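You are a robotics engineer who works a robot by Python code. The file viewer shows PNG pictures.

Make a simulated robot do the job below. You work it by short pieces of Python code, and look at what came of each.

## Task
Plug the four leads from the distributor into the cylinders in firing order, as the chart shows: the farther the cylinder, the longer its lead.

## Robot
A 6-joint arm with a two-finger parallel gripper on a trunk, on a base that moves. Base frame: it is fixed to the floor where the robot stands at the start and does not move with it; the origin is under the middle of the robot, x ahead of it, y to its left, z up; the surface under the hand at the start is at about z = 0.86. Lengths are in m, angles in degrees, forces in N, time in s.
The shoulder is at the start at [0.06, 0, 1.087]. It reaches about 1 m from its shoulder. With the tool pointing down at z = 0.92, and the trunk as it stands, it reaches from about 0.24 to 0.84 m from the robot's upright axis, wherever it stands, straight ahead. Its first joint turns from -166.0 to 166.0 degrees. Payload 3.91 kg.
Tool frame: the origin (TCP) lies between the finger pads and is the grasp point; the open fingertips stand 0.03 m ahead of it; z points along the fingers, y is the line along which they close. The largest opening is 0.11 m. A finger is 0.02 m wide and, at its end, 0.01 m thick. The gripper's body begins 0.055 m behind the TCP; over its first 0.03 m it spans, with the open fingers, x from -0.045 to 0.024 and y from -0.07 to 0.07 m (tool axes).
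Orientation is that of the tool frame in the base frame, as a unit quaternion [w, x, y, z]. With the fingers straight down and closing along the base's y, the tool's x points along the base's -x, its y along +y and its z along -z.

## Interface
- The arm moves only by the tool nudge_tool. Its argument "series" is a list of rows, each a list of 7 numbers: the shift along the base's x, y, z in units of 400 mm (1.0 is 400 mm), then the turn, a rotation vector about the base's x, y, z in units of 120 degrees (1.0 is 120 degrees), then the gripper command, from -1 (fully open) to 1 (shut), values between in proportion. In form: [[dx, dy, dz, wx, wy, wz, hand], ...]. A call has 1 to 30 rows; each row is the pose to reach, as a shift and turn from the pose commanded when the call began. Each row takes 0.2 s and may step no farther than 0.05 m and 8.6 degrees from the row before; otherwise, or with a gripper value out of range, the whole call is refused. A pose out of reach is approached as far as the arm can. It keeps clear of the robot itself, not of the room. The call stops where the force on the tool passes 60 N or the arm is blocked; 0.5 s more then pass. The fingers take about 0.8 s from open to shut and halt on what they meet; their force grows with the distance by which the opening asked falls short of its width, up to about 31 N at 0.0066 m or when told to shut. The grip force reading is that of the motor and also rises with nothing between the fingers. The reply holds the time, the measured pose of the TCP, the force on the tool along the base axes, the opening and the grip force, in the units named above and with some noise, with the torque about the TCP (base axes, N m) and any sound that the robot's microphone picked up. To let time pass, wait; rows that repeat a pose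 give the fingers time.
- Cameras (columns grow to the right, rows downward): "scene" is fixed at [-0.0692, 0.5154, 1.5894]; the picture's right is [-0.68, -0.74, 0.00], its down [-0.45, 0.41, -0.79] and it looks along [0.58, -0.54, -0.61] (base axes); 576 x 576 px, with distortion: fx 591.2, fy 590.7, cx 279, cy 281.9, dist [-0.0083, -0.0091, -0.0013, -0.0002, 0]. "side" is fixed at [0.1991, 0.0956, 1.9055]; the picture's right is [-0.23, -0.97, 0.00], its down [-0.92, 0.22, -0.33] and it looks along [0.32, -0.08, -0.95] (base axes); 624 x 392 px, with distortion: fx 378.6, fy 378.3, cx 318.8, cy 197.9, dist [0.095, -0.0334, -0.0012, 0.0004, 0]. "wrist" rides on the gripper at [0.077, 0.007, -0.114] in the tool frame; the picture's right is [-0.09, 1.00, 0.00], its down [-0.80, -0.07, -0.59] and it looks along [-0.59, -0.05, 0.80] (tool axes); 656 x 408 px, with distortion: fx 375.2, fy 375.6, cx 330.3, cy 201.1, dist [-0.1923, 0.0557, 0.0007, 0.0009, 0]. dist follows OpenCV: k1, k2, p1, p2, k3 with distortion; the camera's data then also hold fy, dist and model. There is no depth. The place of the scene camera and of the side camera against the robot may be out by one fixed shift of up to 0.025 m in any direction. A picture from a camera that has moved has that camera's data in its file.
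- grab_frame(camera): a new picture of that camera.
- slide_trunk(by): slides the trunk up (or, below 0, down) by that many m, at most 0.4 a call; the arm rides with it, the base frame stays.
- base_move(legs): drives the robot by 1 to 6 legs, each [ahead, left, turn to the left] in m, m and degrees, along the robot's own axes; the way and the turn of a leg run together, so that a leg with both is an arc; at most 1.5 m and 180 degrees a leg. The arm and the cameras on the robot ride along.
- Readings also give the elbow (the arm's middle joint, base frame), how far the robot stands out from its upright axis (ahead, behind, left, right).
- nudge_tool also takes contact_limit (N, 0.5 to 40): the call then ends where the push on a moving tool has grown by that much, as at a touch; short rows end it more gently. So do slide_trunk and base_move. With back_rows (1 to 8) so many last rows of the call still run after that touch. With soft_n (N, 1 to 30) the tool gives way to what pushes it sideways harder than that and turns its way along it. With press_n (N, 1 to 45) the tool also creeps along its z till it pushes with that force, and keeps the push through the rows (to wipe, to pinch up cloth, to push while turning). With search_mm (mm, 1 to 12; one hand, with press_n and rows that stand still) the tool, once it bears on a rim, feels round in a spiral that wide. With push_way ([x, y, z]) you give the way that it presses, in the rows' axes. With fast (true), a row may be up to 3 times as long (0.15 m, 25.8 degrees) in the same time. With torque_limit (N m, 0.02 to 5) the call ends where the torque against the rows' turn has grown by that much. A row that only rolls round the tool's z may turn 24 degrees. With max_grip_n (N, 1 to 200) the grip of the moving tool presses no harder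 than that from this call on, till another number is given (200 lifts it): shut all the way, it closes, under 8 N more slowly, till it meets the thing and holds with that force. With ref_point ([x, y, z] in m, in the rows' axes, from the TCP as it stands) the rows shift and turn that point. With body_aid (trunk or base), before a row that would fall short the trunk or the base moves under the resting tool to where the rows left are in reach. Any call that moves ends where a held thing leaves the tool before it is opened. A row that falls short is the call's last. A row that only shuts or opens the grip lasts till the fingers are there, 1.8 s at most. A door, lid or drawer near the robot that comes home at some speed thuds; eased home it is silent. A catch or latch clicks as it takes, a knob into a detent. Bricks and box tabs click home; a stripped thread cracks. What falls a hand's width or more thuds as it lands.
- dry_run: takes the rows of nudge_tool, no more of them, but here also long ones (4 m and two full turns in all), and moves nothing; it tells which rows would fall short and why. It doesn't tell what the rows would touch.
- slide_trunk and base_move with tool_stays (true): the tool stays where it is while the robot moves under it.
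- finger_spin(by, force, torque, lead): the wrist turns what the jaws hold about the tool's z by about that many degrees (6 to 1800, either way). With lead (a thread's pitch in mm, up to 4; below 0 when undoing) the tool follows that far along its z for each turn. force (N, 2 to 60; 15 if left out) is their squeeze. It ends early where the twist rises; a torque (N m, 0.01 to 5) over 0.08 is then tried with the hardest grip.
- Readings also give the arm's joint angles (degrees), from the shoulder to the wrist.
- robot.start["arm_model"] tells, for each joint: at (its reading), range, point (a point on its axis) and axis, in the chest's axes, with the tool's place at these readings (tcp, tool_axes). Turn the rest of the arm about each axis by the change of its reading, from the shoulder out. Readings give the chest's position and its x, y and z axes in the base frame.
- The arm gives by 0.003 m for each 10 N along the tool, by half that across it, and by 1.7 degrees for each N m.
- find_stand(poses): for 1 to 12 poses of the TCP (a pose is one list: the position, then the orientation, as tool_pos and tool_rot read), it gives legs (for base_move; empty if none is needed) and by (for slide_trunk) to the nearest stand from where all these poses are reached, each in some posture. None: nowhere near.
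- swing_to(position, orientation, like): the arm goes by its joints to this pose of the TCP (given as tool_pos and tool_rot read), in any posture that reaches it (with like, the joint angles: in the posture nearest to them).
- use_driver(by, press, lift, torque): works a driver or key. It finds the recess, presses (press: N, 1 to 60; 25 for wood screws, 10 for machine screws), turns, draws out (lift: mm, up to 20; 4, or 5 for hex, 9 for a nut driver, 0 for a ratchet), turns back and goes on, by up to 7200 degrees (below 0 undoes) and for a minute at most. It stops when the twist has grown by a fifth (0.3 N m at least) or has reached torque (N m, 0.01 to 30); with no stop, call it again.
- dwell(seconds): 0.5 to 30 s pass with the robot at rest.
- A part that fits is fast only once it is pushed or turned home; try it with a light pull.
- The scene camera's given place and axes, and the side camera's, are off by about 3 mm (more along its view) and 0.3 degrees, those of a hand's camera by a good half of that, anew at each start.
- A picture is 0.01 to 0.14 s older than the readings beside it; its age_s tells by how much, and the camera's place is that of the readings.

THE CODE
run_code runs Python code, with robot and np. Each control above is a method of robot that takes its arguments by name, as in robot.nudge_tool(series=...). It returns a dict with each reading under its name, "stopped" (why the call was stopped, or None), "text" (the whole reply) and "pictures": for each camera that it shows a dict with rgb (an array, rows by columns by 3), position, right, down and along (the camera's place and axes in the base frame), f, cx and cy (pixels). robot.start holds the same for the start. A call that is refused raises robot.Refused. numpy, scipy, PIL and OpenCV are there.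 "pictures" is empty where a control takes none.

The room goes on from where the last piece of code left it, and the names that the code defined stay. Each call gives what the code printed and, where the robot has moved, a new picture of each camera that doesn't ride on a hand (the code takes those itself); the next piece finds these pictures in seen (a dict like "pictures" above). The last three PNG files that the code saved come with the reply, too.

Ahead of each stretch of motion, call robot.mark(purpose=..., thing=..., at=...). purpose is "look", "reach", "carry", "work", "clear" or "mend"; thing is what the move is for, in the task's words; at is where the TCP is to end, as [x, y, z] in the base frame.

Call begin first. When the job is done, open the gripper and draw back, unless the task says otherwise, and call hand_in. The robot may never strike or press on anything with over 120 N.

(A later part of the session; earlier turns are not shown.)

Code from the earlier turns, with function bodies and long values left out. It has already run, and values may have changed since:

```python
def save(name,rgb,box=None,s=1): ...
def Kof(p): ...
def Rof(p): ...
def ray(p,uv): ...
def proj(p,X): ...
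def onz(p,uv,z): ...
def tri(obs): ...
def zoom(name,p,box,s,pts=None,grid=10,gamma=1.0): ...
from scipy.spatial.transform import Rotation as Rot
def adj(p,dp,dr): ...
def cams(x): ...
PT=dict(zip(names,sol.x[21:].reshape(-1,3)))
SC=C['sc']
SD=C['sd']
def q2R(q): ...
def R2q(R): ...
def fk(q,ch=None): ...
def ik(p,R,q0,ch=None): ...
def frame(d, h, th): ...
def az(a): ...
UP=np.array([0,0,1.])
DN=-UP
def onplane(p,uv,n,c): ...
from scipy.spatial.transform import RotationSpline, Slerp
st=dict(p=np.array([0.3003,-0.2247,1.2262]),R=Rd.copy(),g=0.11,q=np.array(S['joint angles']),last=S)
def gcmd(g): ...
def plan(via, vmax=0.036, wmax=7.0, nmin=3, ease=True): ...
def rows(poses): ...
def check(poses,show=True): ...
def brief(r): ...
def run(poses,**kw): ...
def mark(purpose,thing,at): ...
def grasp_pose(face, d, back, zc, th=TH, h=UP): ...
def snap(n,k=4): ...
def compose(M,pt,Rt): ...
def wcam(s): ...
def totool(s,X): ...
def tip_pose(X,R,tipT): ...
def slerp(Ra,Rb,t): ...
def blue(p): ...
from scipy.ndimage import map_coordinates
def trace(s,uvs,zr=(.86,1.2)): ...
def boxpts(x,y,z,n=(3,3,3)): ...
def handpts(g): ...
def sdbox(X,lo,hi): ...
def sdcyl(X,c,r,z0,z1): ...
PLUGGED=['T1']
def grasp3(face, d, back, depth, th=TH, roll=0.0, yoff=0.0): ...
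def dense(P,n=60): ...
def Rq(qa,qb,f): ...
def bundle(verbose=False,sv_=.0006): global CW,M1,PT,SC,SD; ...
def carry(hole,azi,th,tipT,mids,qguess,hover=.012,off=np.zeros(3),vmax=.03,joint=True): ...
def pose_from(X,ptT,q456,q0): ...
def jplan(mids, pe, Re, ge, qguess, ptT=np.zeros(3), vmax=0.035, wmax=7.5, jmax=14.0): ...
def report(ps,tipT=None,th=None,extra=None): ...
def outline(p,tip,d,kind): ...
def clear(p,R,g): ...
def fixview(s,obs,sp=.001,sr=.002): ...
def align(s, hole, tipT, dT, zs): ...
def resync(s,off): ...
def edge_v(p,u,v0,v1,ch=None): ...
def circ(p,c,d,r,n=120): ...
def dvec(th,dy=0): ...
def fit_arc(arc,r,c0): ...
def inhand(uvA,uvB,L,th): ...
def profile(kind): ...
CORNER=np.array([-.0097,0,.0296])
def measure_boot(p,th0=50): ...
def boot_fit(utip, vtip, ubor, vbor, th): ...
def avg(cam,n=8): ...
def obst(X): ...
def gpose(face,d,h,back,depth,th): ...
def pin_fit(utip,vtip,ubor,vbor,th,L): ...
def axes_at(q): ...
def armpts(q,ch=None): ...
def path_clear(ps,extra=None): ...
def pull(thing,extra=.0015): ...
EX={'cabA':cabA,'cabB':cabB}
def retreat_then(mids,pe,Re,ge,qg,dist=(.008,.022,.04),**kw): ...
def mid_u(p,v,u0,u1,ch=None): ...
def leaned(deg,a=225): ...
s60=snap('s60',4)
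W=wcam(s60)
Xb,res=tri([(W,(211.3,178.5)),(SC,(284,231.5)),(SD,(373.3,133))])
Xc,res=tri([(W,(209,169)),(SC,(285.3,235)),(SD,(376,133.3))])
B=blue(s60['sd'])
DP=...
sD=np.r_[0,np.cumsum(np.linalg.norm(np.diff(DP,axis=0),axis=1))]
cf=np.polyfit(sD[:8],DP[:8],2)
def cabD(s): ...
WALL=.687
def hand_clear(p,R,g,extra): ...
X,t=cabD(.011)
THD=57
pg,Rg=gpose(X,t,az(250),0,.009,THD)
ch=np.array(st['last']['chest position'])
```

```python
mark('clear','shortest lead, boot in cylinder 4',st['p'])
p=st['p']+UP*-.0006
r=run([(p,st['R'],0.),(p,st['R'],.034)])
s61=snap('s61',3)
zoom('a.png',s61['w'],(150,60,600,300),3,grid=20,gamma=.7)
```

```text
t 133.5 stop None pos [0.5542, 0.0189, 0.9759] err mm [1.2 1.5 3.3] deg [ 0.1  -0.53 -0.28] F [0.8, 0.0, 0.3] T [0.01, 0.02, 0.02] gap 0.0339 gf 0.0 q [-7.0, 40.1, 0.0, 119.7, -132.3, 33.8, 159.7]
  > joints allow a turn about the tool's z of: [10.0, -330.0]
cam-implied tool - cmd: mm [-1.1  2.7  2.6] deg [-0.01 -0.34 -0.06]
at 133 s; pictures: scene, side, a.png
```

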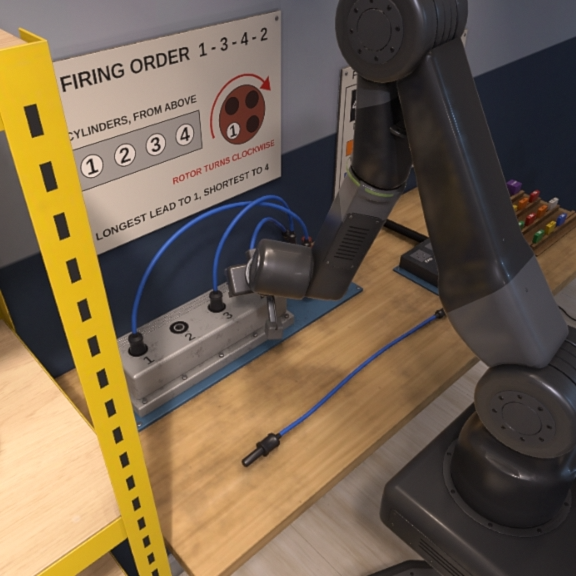

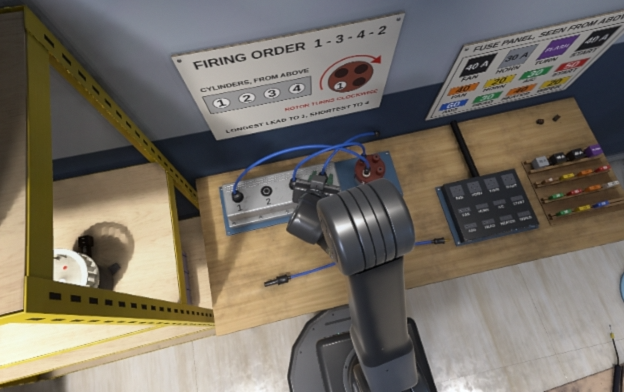

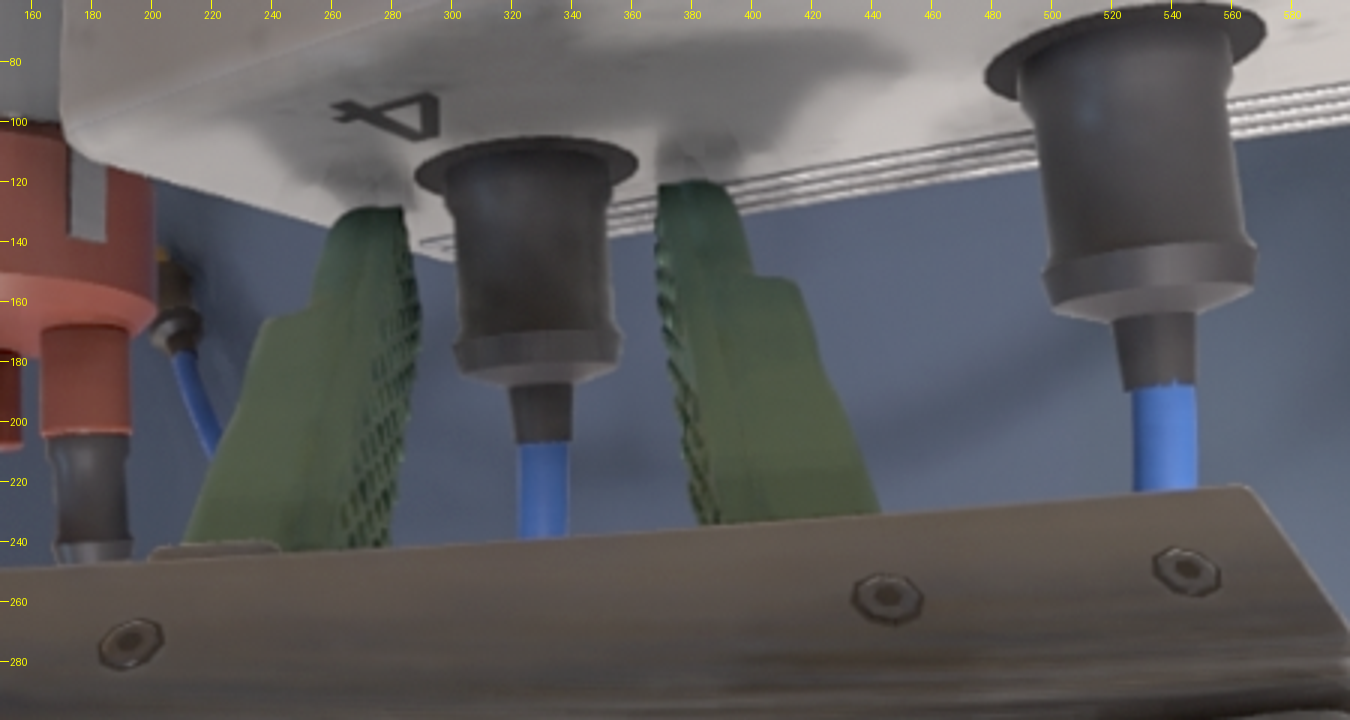

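```python
st['p']=np.array([.553,.0195,.9755]);st['R']=Rot.from_rotvec(np.radians([.05,-.43,-.17])).as_matrix()@st['R']
EX['cabD']=dense(DP,60)
tipc=np.array([0,0,.02])
ppre=pg-Rg[:,2]*.04
ps=retreat_then([(np.array([.478,-.02,1.035]),(.25,.25,.22),.028),(np.array([.468,-.12,1.045]),(.62,.62,.6),.02),(np.array([.53,-.19,1.04]),(.9,.9,.9),.016),(np.array([.60,-.197,1.02]),(1,1,1),.016)],ppre,Rg,.016,[22,49,0,76,54,39,-139],ptT=tipc)
report(ps,extra=EX)
Q=check(ps,False);print(np.c_[[p+R@tipc for p,R,g in ps],Q[:,4:].round(),[R[2,2] for p,R,g in ps]][::2])
```

```text
29 rows; q min [ -17.   19.    0.   79. -131.   34. -139.] max [ 28.  44.   0. 128.  52.  42. 159.] end [  24.   44.    0.   79.   52.   42. -139.] max step [ 4.  4.  0.  4. 10.  0. 14.]
wrist min [ 0.3625 -0.2556  1.1146] max [0.5106 0.101  1.2615]
closest [('b:cabB', 4, 0), ('f:plugC4', 5, 0), ('f:cover', 8, 0), ('f:cabD', 14, 1), ('f:wall', 19, 28), ('f:plugC3', 23, 1), ('f:T4', 26, 28), ('f:cabB', 29, 0)]
[[   0.5612    0.0155    0.9677 -131.       34.      159.       -0.6529]
 [   0.5394    0.0261    0.9886 -126.       34.      156.       -0.6529]
 [   0.5221    0.0172    1.0015 -116.       34.      142.       -0.6656]
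 [   0.4916   -0.0019    1.0243  -97.       35.      115.       -0.6987]
 [   0.4774   -0.0226    1.0356  -79.       36.       88.       -0.7485]
 [   0.4733   -0.0459    1.0396  -62.       37.       61.       -0.8095]
 [   0.4704   -0.071     1.0426  -46.       37.       33.       -0.871 ]
 [   0.4686   -0.0963    1.0444  -31.       38.        6.       -0.9234]
 [   0.468    -0.1203    1.045   -15.       39.      -21.       -0.9564]
 [   0.4753   -0.1452    1.0446    0.       39.      -48.       -0.9604]
 [   0.4947   -0.1697    1.0432   16.       40.      -76.       -0.9313]
 [   0.5227   -0.1875    1.0407   31.       41.     -103.       -0.8685]
 [   0.565    -0.195     1.0324   46.       41.     -129.       -0.7782]
 [   0.6233   -0.1907    1.0025   52.       42.     -139.       -0.7392]
 [   0.6425   -0.1763    0.9783   52.       42.     -139.       -0.748 ]]
at 133 s; pictures: none, as the robot has not moved
```

```python
mark('clear','shortest lead, boot in cylinder 4',ps[2][0])
mark('reach','shortest lead, distributor end',pg)
r=run(ps)
s62=snap('s62',4)
W=wcam(s62)
pts=proj(W,np.vstack([[cabD(s_)[0] for s_ in(0,.011,.03,.05)],cabD(0)[0]+cabD(0)[1]*.0519,[PT['T4'],PT['T2']]]))
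print(pts)
zoom('a.png',s62['w'],(0,0,656,408),2,pts=pts,grid=50,gamma=.7)
```

```text
t 140.3 stop None pos [0.6311, -0.183, 0.9936] err mm [ 0.3 -0.5  0.4] deg [0.07 0.26 0.33] F [-0.1, 0.3, -0.7] T [0.0, -0.02, -0.01] gap 0.0166 gf 0.0 q [24.2, 44.4, 0.0, 78.6, 52.0, 41.9, -138.1]
  > joints allow a turn about the tool's z of: [310.0, -30.0]
cam-implied tool - cmd: mm [-1.8 -1.3  0. ] deg [0.09 0.19 0.27]
[[324.9663 102.5423]
 [326.2891 123.718 ]
 [330.0225 160.3061]
 [335.8685 198.3048]
 [320.4339   7.2388]
 [470.1156 218.7194]
 [563.8915 244.8612]]
at 140 s; pictures: scene, side, a.png
```

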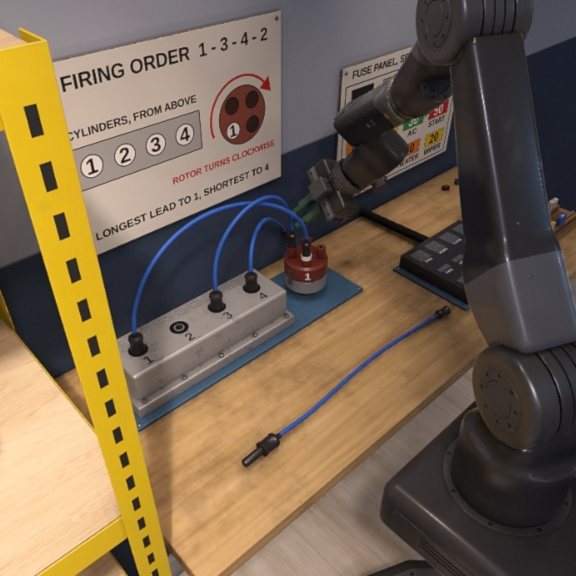

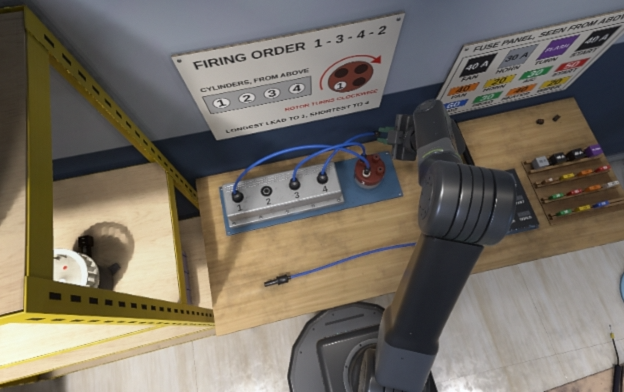

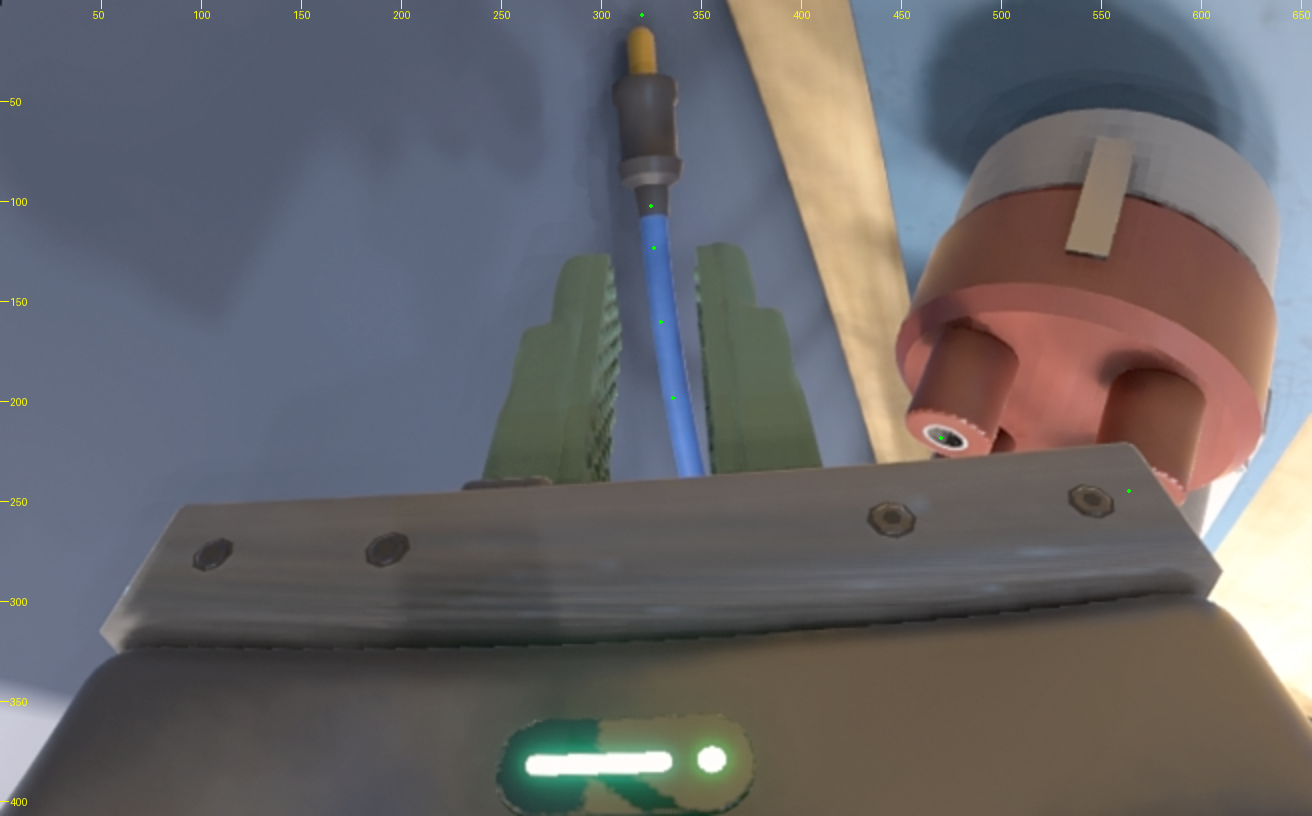

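```python
zoom('a.png',s62['w'],(290,0,360,130),8,grid=5,gamma=.6)
zoom('b.png',s62['w'],(445,195,505,235),14,grid=5,gamma=.8)
zoom('c.png',s61['w'],(155,130,235,225),10,grid=5,gamma=.55)
```

```text
at 140 s; pictures: a.png, b.png, c.png
```

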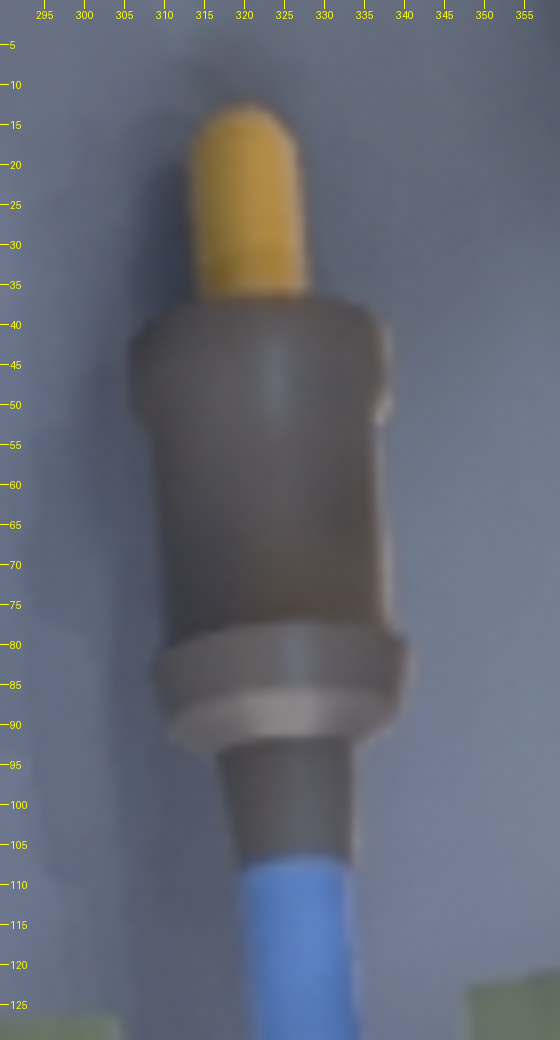

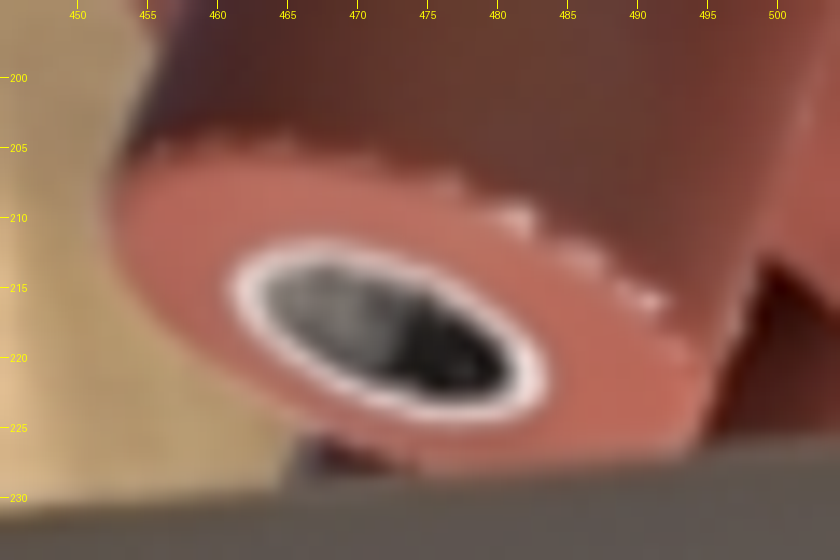

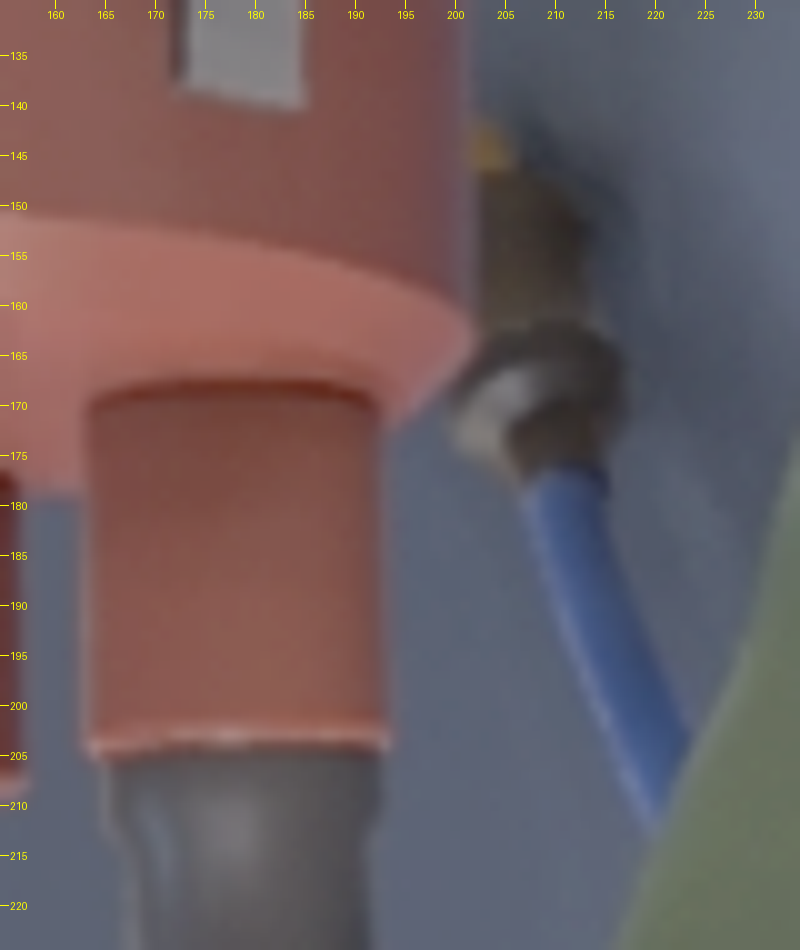

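```python
f62=fixview(s62,{'T4':(472.3,218.2)});f61=fixview(s61,{'T3':(178.3,204.8),'C4':(324.7,115.5)})
W2,W1=wcam(f62),wcam(f61)
Xb,res=tri([(W2,(326.4,108.0)),(W1,(211,178.3)),(SD,(373.3,133))]);print(Xb,res)
Xt,res=tri([(W2,(319.7,13)),(W1,(203,142))]);print(Xt,res,np.linalg.norm(Xt-Xb),(Xt-Xb)/np.linalg.norm(Xt-Xb))
for v in(125,145,165,200): print(v,mid_u(s62['w'],v,312+ (v-125)//12,342+(v-125)//9))
off=f62['pt']-st['p'];print('offset',off*1000)
def onplane_cab(uv):
    # point on this view's ray whose picture in the earlier view lies on the lead
    o,dd=ray(W2,uv);ts=np.arange(.15,.24,.0002);X=o+ts[:,None]*dd;q=proj(W1,X)
    L=np.array([(211,178.3),(213.3,190),(217,200),(221,209)]);dist=np.abs(q[:,0]-np.polyval(np.polyfit(L[:,1],L[:,0],2),q[:,1]));return X[dist.argmin()],q[dist.argmin()]
for uv in[(328,125),(330,145),(332.6,165)]: print(onplane_cab(uv))
```

```text
view fix mm [0.8 0.  0.4] deg [ 0.    0.   -0.01] res [-0.1  0. ]
view fix mm [ 0.8 -0.6  0.5] deg [ 0.1   0.01 -0.01] res [-0.1 -0.6  0.   0.5]
[ 0.6704 -0.1635  0.9422] [array([-0.5, -1.1]), array([-0.5,  0.6]), array([-0.3,  0.1])]
[ 0.687  -0.1909  0.9002] [array([-0.7,  0.7]), array([-0.3, -0.4])] 0.05281159115171685 [ 0.314  -0.5187 -0.7952]
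125 327.20000000000346
145 328.8500000000036
165 331.40000000000373
200 337.95000000000454
offset [-0.9948 -1.2368  0.4688]
(array([ 0.6673, -0.1581,  0.9494]), array([212.3407, 186.0698]))
(array([ 0.6641, -0.1523,  0.9574]), array([214.6204, 194.2753]))
(array([ 0.6611, -0.1457,  0.9649]), array([217.7759, 202.1285]))
at 140 s; pictures: none, as the robot has not moved
```

```python
td=np.array([.303,-.548,-.78]);td/=np.linalg.norm(td)
pa,Ra=gpose(Xb,td,az(250),.0105,.009,THD)
WALL=.689;print(pa,hand_clear(pa,Ra,.015,{k:EX[k] for k in('cabA','cabB')}),np.degrees(Rot.from_matrix(Ra@st['R'].T).as_rotvec()))
dR=f62['Rt']@st['R'].T
pc,Rc=pa-off,dR.T@Ra
ps=[(pc-Rc[:,2]*k,Rc,.015) for k in(.032,.022,.013,.006,.002,0)]
mark('reach','shortest lead, distributor end',pa)
r=run(ps,contact_limit=4)
s63=snap('s63',3)
zoom('a.png',s63['w'],(230,0,430,250),4,grid=10,gamma=.7)
```

```text
[ 0.654  -0.1699  0.964 ] {'f': ('wall', np.float64(0.005202386340412368)), 'b': ('T4', np.float64(0.0065055918157847425))} [ 2.4093 -1.3779  1.6404]
t 142.5 stop None pos [0.6541, -0.1664, 0.9643] err mm [-0.9  2.3  0.8] deg [0.13 0.08 0.29] F [-0.3, 0.1, 0.1] T [-0.01, 0.0, 0.0] gap 0.0146 gf 0.1 q [23.2, 49.3, 0.0, 75.7, 57.8, 41.8, -143.1]
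  > joints allow a turn about the tool's z of: [310.0, -30.0]
cam-implied tool - cmd: mm [-0.2 -0.2  1.3] deg [0.01 0.06 0.33]
at 142 s; pictures: scene, side, a.png
```

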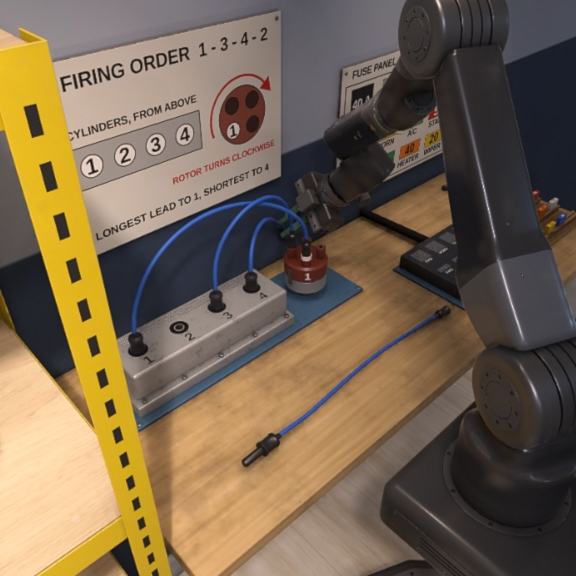

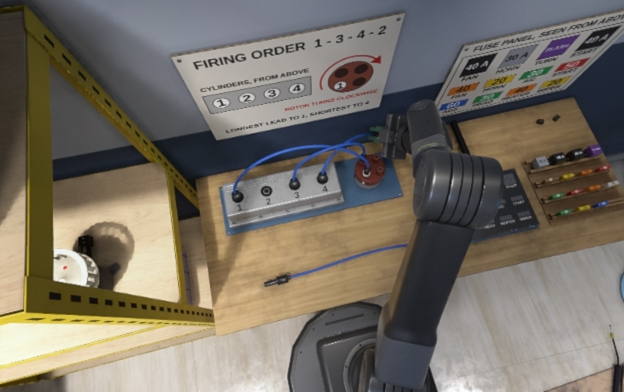

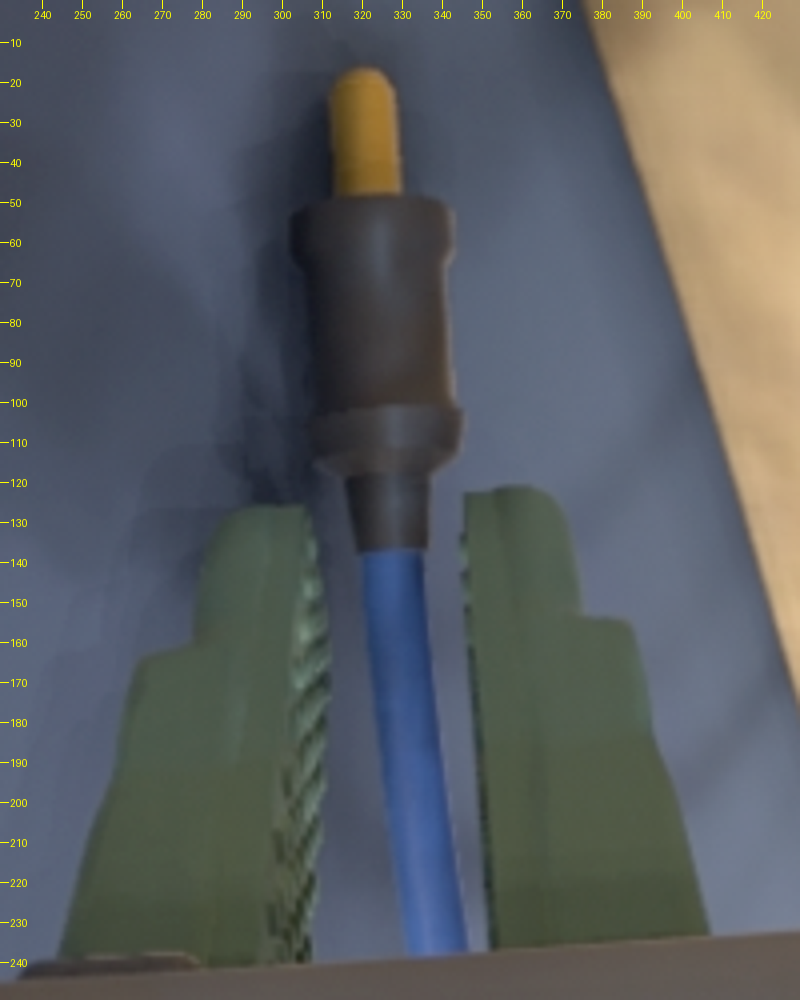

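```python
tipT,dT=pin_fit(320.3,16.5,327.6,137,57,.0519)
hT=np.array([np.cos(np.radians(57)),0,-np.sin(np.radians(57))])
print('tipT',tipT,dT,'depth',(tipT-CORNER)@hT,'corner behind tip',(tipT-CORNER)@dT)
print('by triangulation',totool(s63,Xt),totool(s63,Xb),(totool(s63,Xb)-CORNER)@hT)
dep=(tipT-CORNER)@hT
if .006<dep<.0135:
    r=run([(st['p'],st['R'],0.)])
    s64=snap('s64',4)
    zoom('a.png',s64['w'],(270,0,390,200),5,grid=10,gamma=.7)
```

```text
tipT [0.0485 0.0009 0.0543] [0.8386 0.0096 0.5446] depth 0.0109919759650219 corner behind tip 0.062290453395113805
by triangulation [0.0486 0.0014 0.0577] [0.0053 0.0008 0.0275] 0.009969535285284794
t 143.1 stop None pos [0.6543, -0.1664, 0.9644] err mm [-0.7  2.3  0.9] deg [0.15 0.27 0.25] F [0.2, 0.2, 0.5] T [-0.03, 0.03, 0.01] gap 0.0065 gf 31.0 q [23.2, 49.3, 0.0, 75.6, 57.7, 41.9, -143.0]
  > mean force: [-0.04, -0.25, -0.06]
  > joints allow a turn about the tool's z of: [310.0, -30.0]
cam-implied tool - cmd: mm [-0.1 -0.2  1.3] deg [0.06 0.13 0.35]
at 143 s; pictures: scene, side, a.png
```

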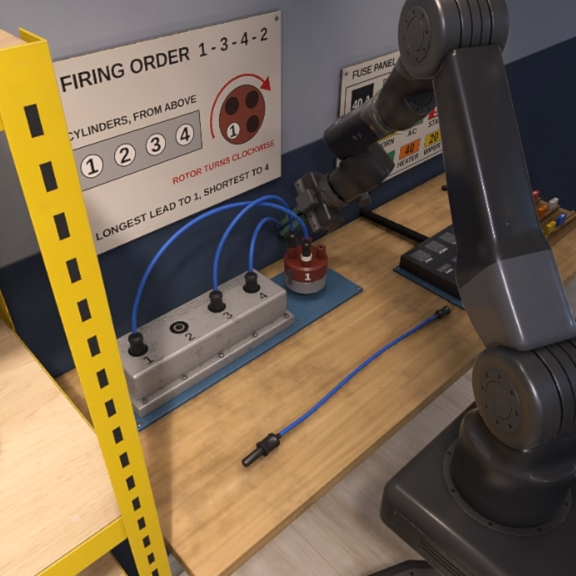

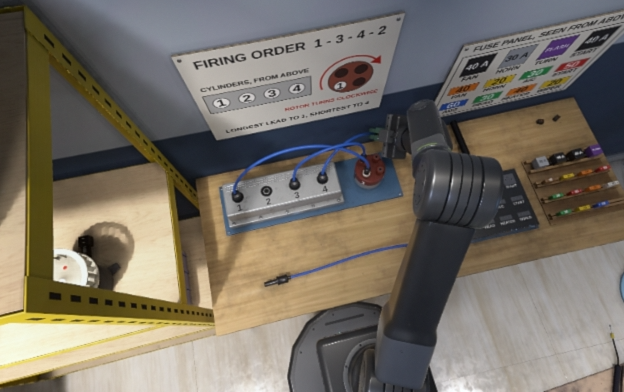

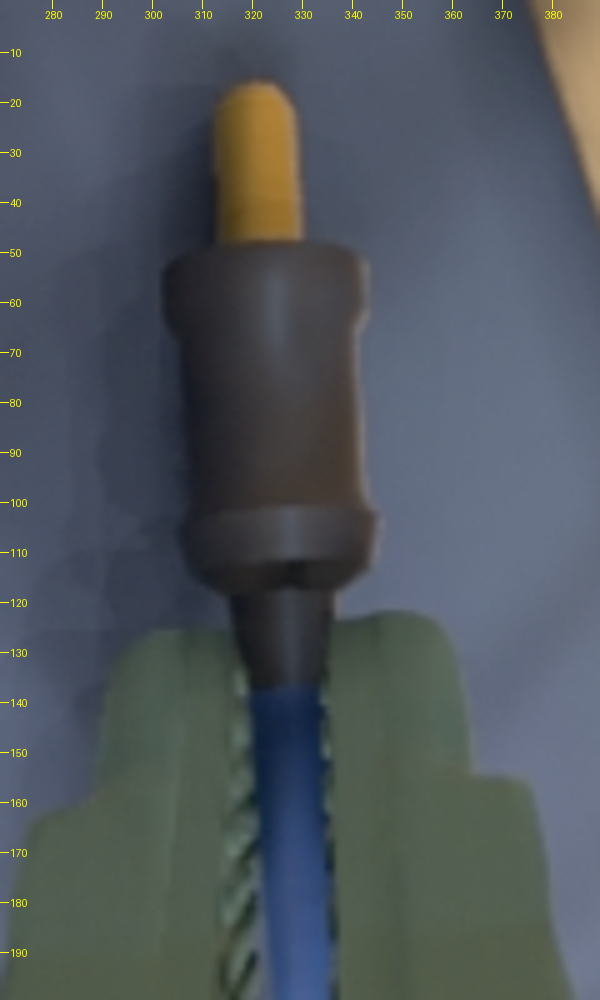

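```python
tipT=np.array([.0485,.001,.056]);THD=56
Rh=frame(DN,az(252),THD);ph=tip_pose(PT['T4']+UP*.010,Rh,tipT)
sl=Slerp([0,1],Rot.from_matrix([st['R'],Rh]));t0=st['p']+st['R']@tipT
via=[(tip_pose(X,sl(f).as_matrix(),tipT),sl(f).as_matrix(),0.) for X,f in((t0+[-.014,.002,.014],.1),(np.array([.642,-.172,.958]),.5),(np.array([.607,-.153,.986]),.9))]+[(ph,Rh,0.)]
ps=plan(via,vmax=.022,wmax=5)
report(ps,tipT,THD,{k:EX[k] for k in('cabA','cabB')})
print([{a:(b[0],int(round(b[1]*1000))) for a,b in hand_clear(p,R,.0065,{}).items()} for p,R,g in ps])
```

```text
11 rows; q min [  24.   46.    0.   65.   52.   43. -142.] max [  31.   49.    0.   76.   57.   86. -117.] end [  31.   48.    0.   67.   54.   86. -118.] max step [1. 1. 0. 2. 2. 6. 4.]
wrist min [ 0.5273 -0.3234  1.1161] max [ 0.5405 -0.2454  1.1825]
closest [('f:wall', -1, 0), ('b:wall', 10, 0), ('b:T4', 12, 0), ('b:dist', 22, 0), ('b:T2', 22, 0), ('b:plugT3', 23, 0), ('f:T4', 26, 1), ('f:cabB', 27, 10)]
[[   0.6817   -0.1911    0.9048   -0.0017  -60.      -53.       57.       43.     -142.    ]
 [   0.6629   -0.1848    0.9275    0.0171  -59.      -60.       54.       52.     -135.    ]
 [   0.6465   -0.1746    0.9529    0.0335  -58.      -69.       52.       64.     -128.    ]
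 [   0.6287   -0.1641    0.9735    0.0381  -57.      -77.       52.       74.     -122.    ]
 [   0.6066   -0.1528    0.986     0.0192  -56.      -86.       53.       84.     -117.    ]
 [   0.586    -0.1429    0.9822    0.01   -103.      -90.       54.       86.     -118.    ]]
[{'f': ('wall', 12), 'b': ('wall', 12)}, {'f': ('wall', 20), 'b': ('wall', 17)}, {'f': ('wall', 20), 'b': ('wall', 21)}, {'f': ('wall', 26), 'b': ('wall', 23)}, {'f': ('wall', 31), 'b': ('wall', 24)}, {'f': ('wall', 37), 'b': ('wall', 27)}, {'f': ('wall', 42), 'b': ('wall', 29)}, {'f': ('plugT3', 48), 'b': ('wall', 31)}, {'f': ('plugT3', 45), 'b': ('wall', 37)}, {'f': ('plugT3', 39), 'b': ('wall', 46)}, {'f': ('plugT3', 37), 'b': ('wall', 51)}]
at 143 s; pictures: none, as the robot has not moved
```

```python
mark('carry','shortest lead, pin to the tower for cylinder 4',ph)
r=run(ps)
s65=snap('s65',4)
zoom('a.png',s65['sc'],(255,170,345,270),9,grid=10,gamma=.7,pts=proj(SC,[s65['pt']+s65['Rt']@tipT,PT['T4']]))
zoom('b.png',s65['sd'],(310,120,410,190),9,grid=10,gamma=.7,pts=proj(SD,[s65['pt']+s65['Rt']@tipT,PT['T4']]))
zoom('c.png',s65['w'],(200,0,460,200),4,grid=10,gamma=.7,pts=proj(wcam(s65),[PT['T4'],PT['T2']]))
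```

```text
t 145.6 stop None pos [0.5806, -0.1619, 1.0528] err mm [-0.4 -0.3 -1. ] deg [0.05 0.11 0.09] F [0.4, -0.7, -0.2] T [-0.06, 0.0, 0.01] gap 0.0065 gf 31.3 q [30.7, 47.5, 0.0, 67.6, 54.1, 85.9, -117.6]
  > joints allow a turn about the tool's z of: [290.0, -50.0]
cam-implied tool - cmd: mm [-2.2 -0.8 -1.8] deg [-0.03  0.13  0.05]
at 146 s; pictures: scene, side, a.png, b.png, c.png
```

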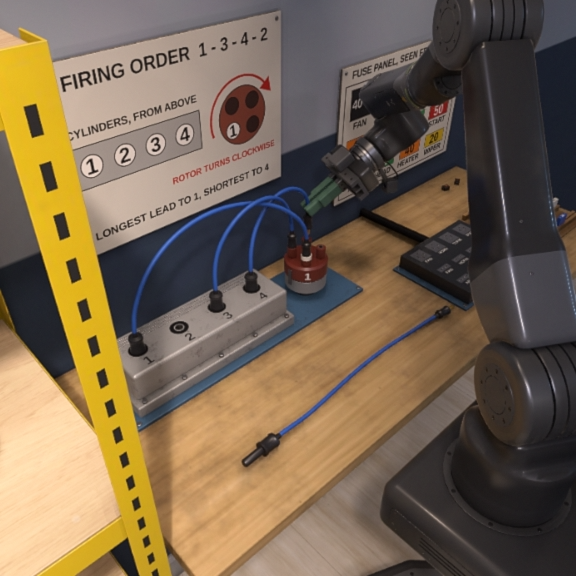

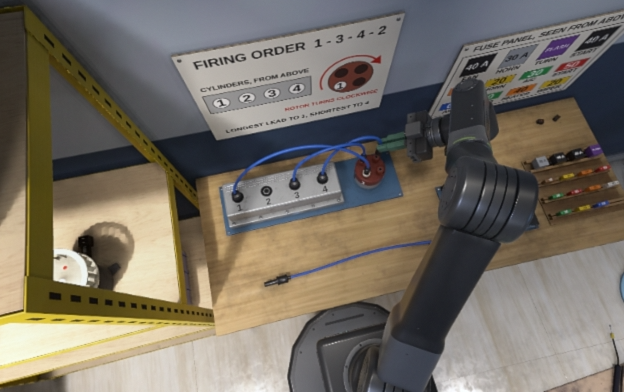

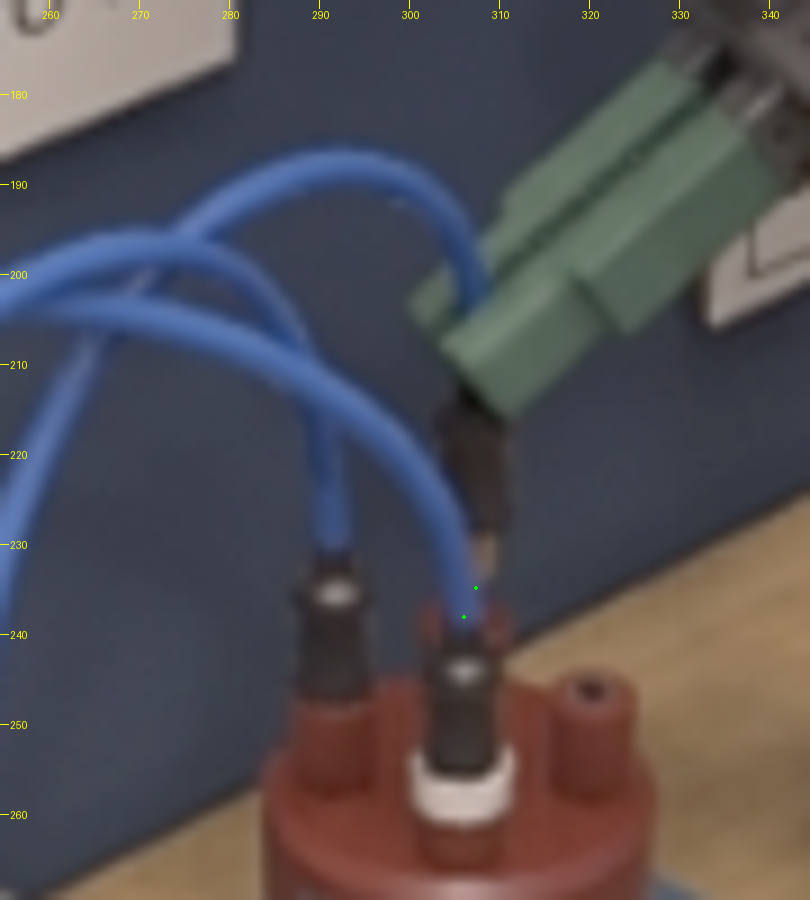

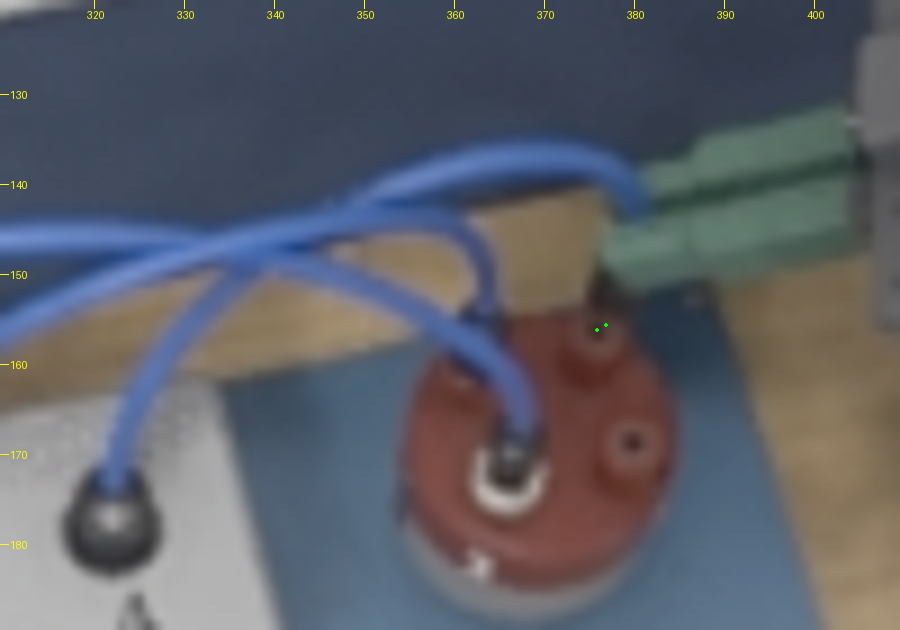

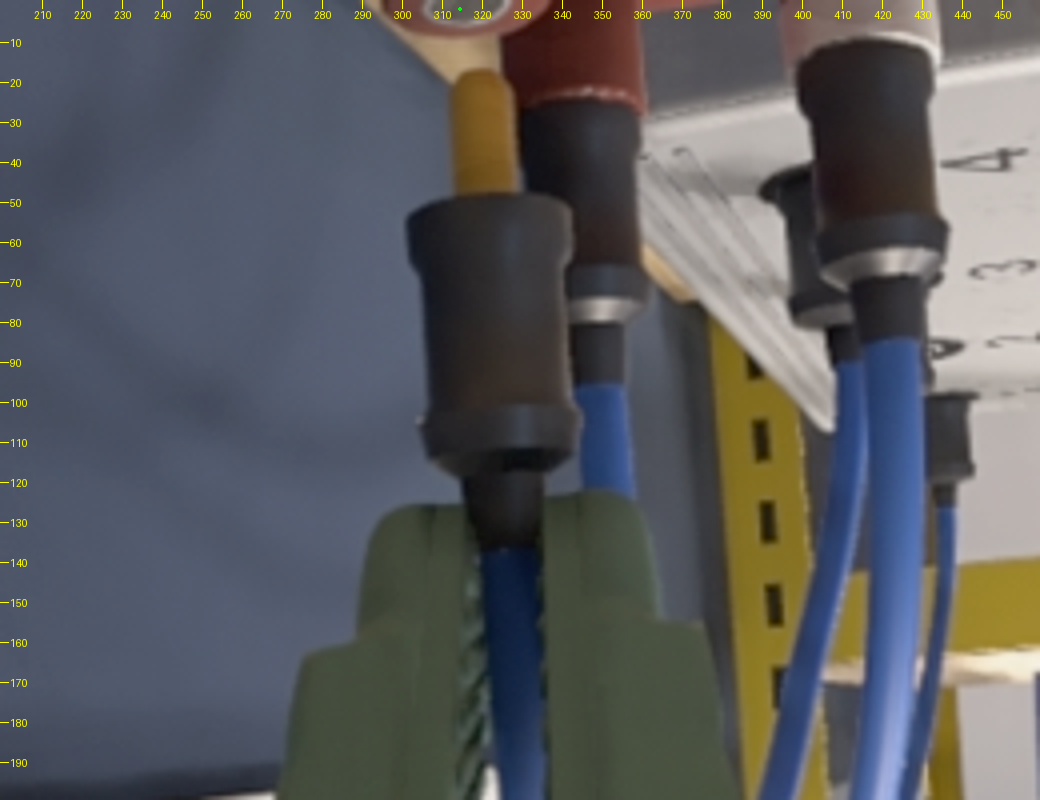

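```python
s65['sc']=avg('scene',12)
tw=s65['pt']+s65['Rt']@tipT
zoom('a.png',s65['sc'],(285,205,330,255),20,grid=5,gamma=.65,pts=np.vstack([outline(SC,tw,DN,'p'),outline(SC,PT['T3']-UP*.0155,DN,'p')[4:],proj(SC,[PT['T2']])]))
W=wcam(s65);a_=np.linspace(0,2*np.pi,24,endpoint=False);circ=np.c_[np.cos(a_),np.sin(a_),0*a_]
zoom('b.png',s65['w'],(285,0,365,100),11,grid=5,gamma=.7,pts=np.vstack([proj(W,PT['T4']+circ*.0046),outline(W,PT['T3']-UP*.0155,DN,'p')[4:]]))
zoom('c.png',s65['w'],(385,0,450,100),11,grid=5,gamma=.7,pts=outline(W,PT['T1']-UP*.0155,DN,'p')[4:])
```

```text
at 146 s; pictures: a.png, b.png, c.png
```

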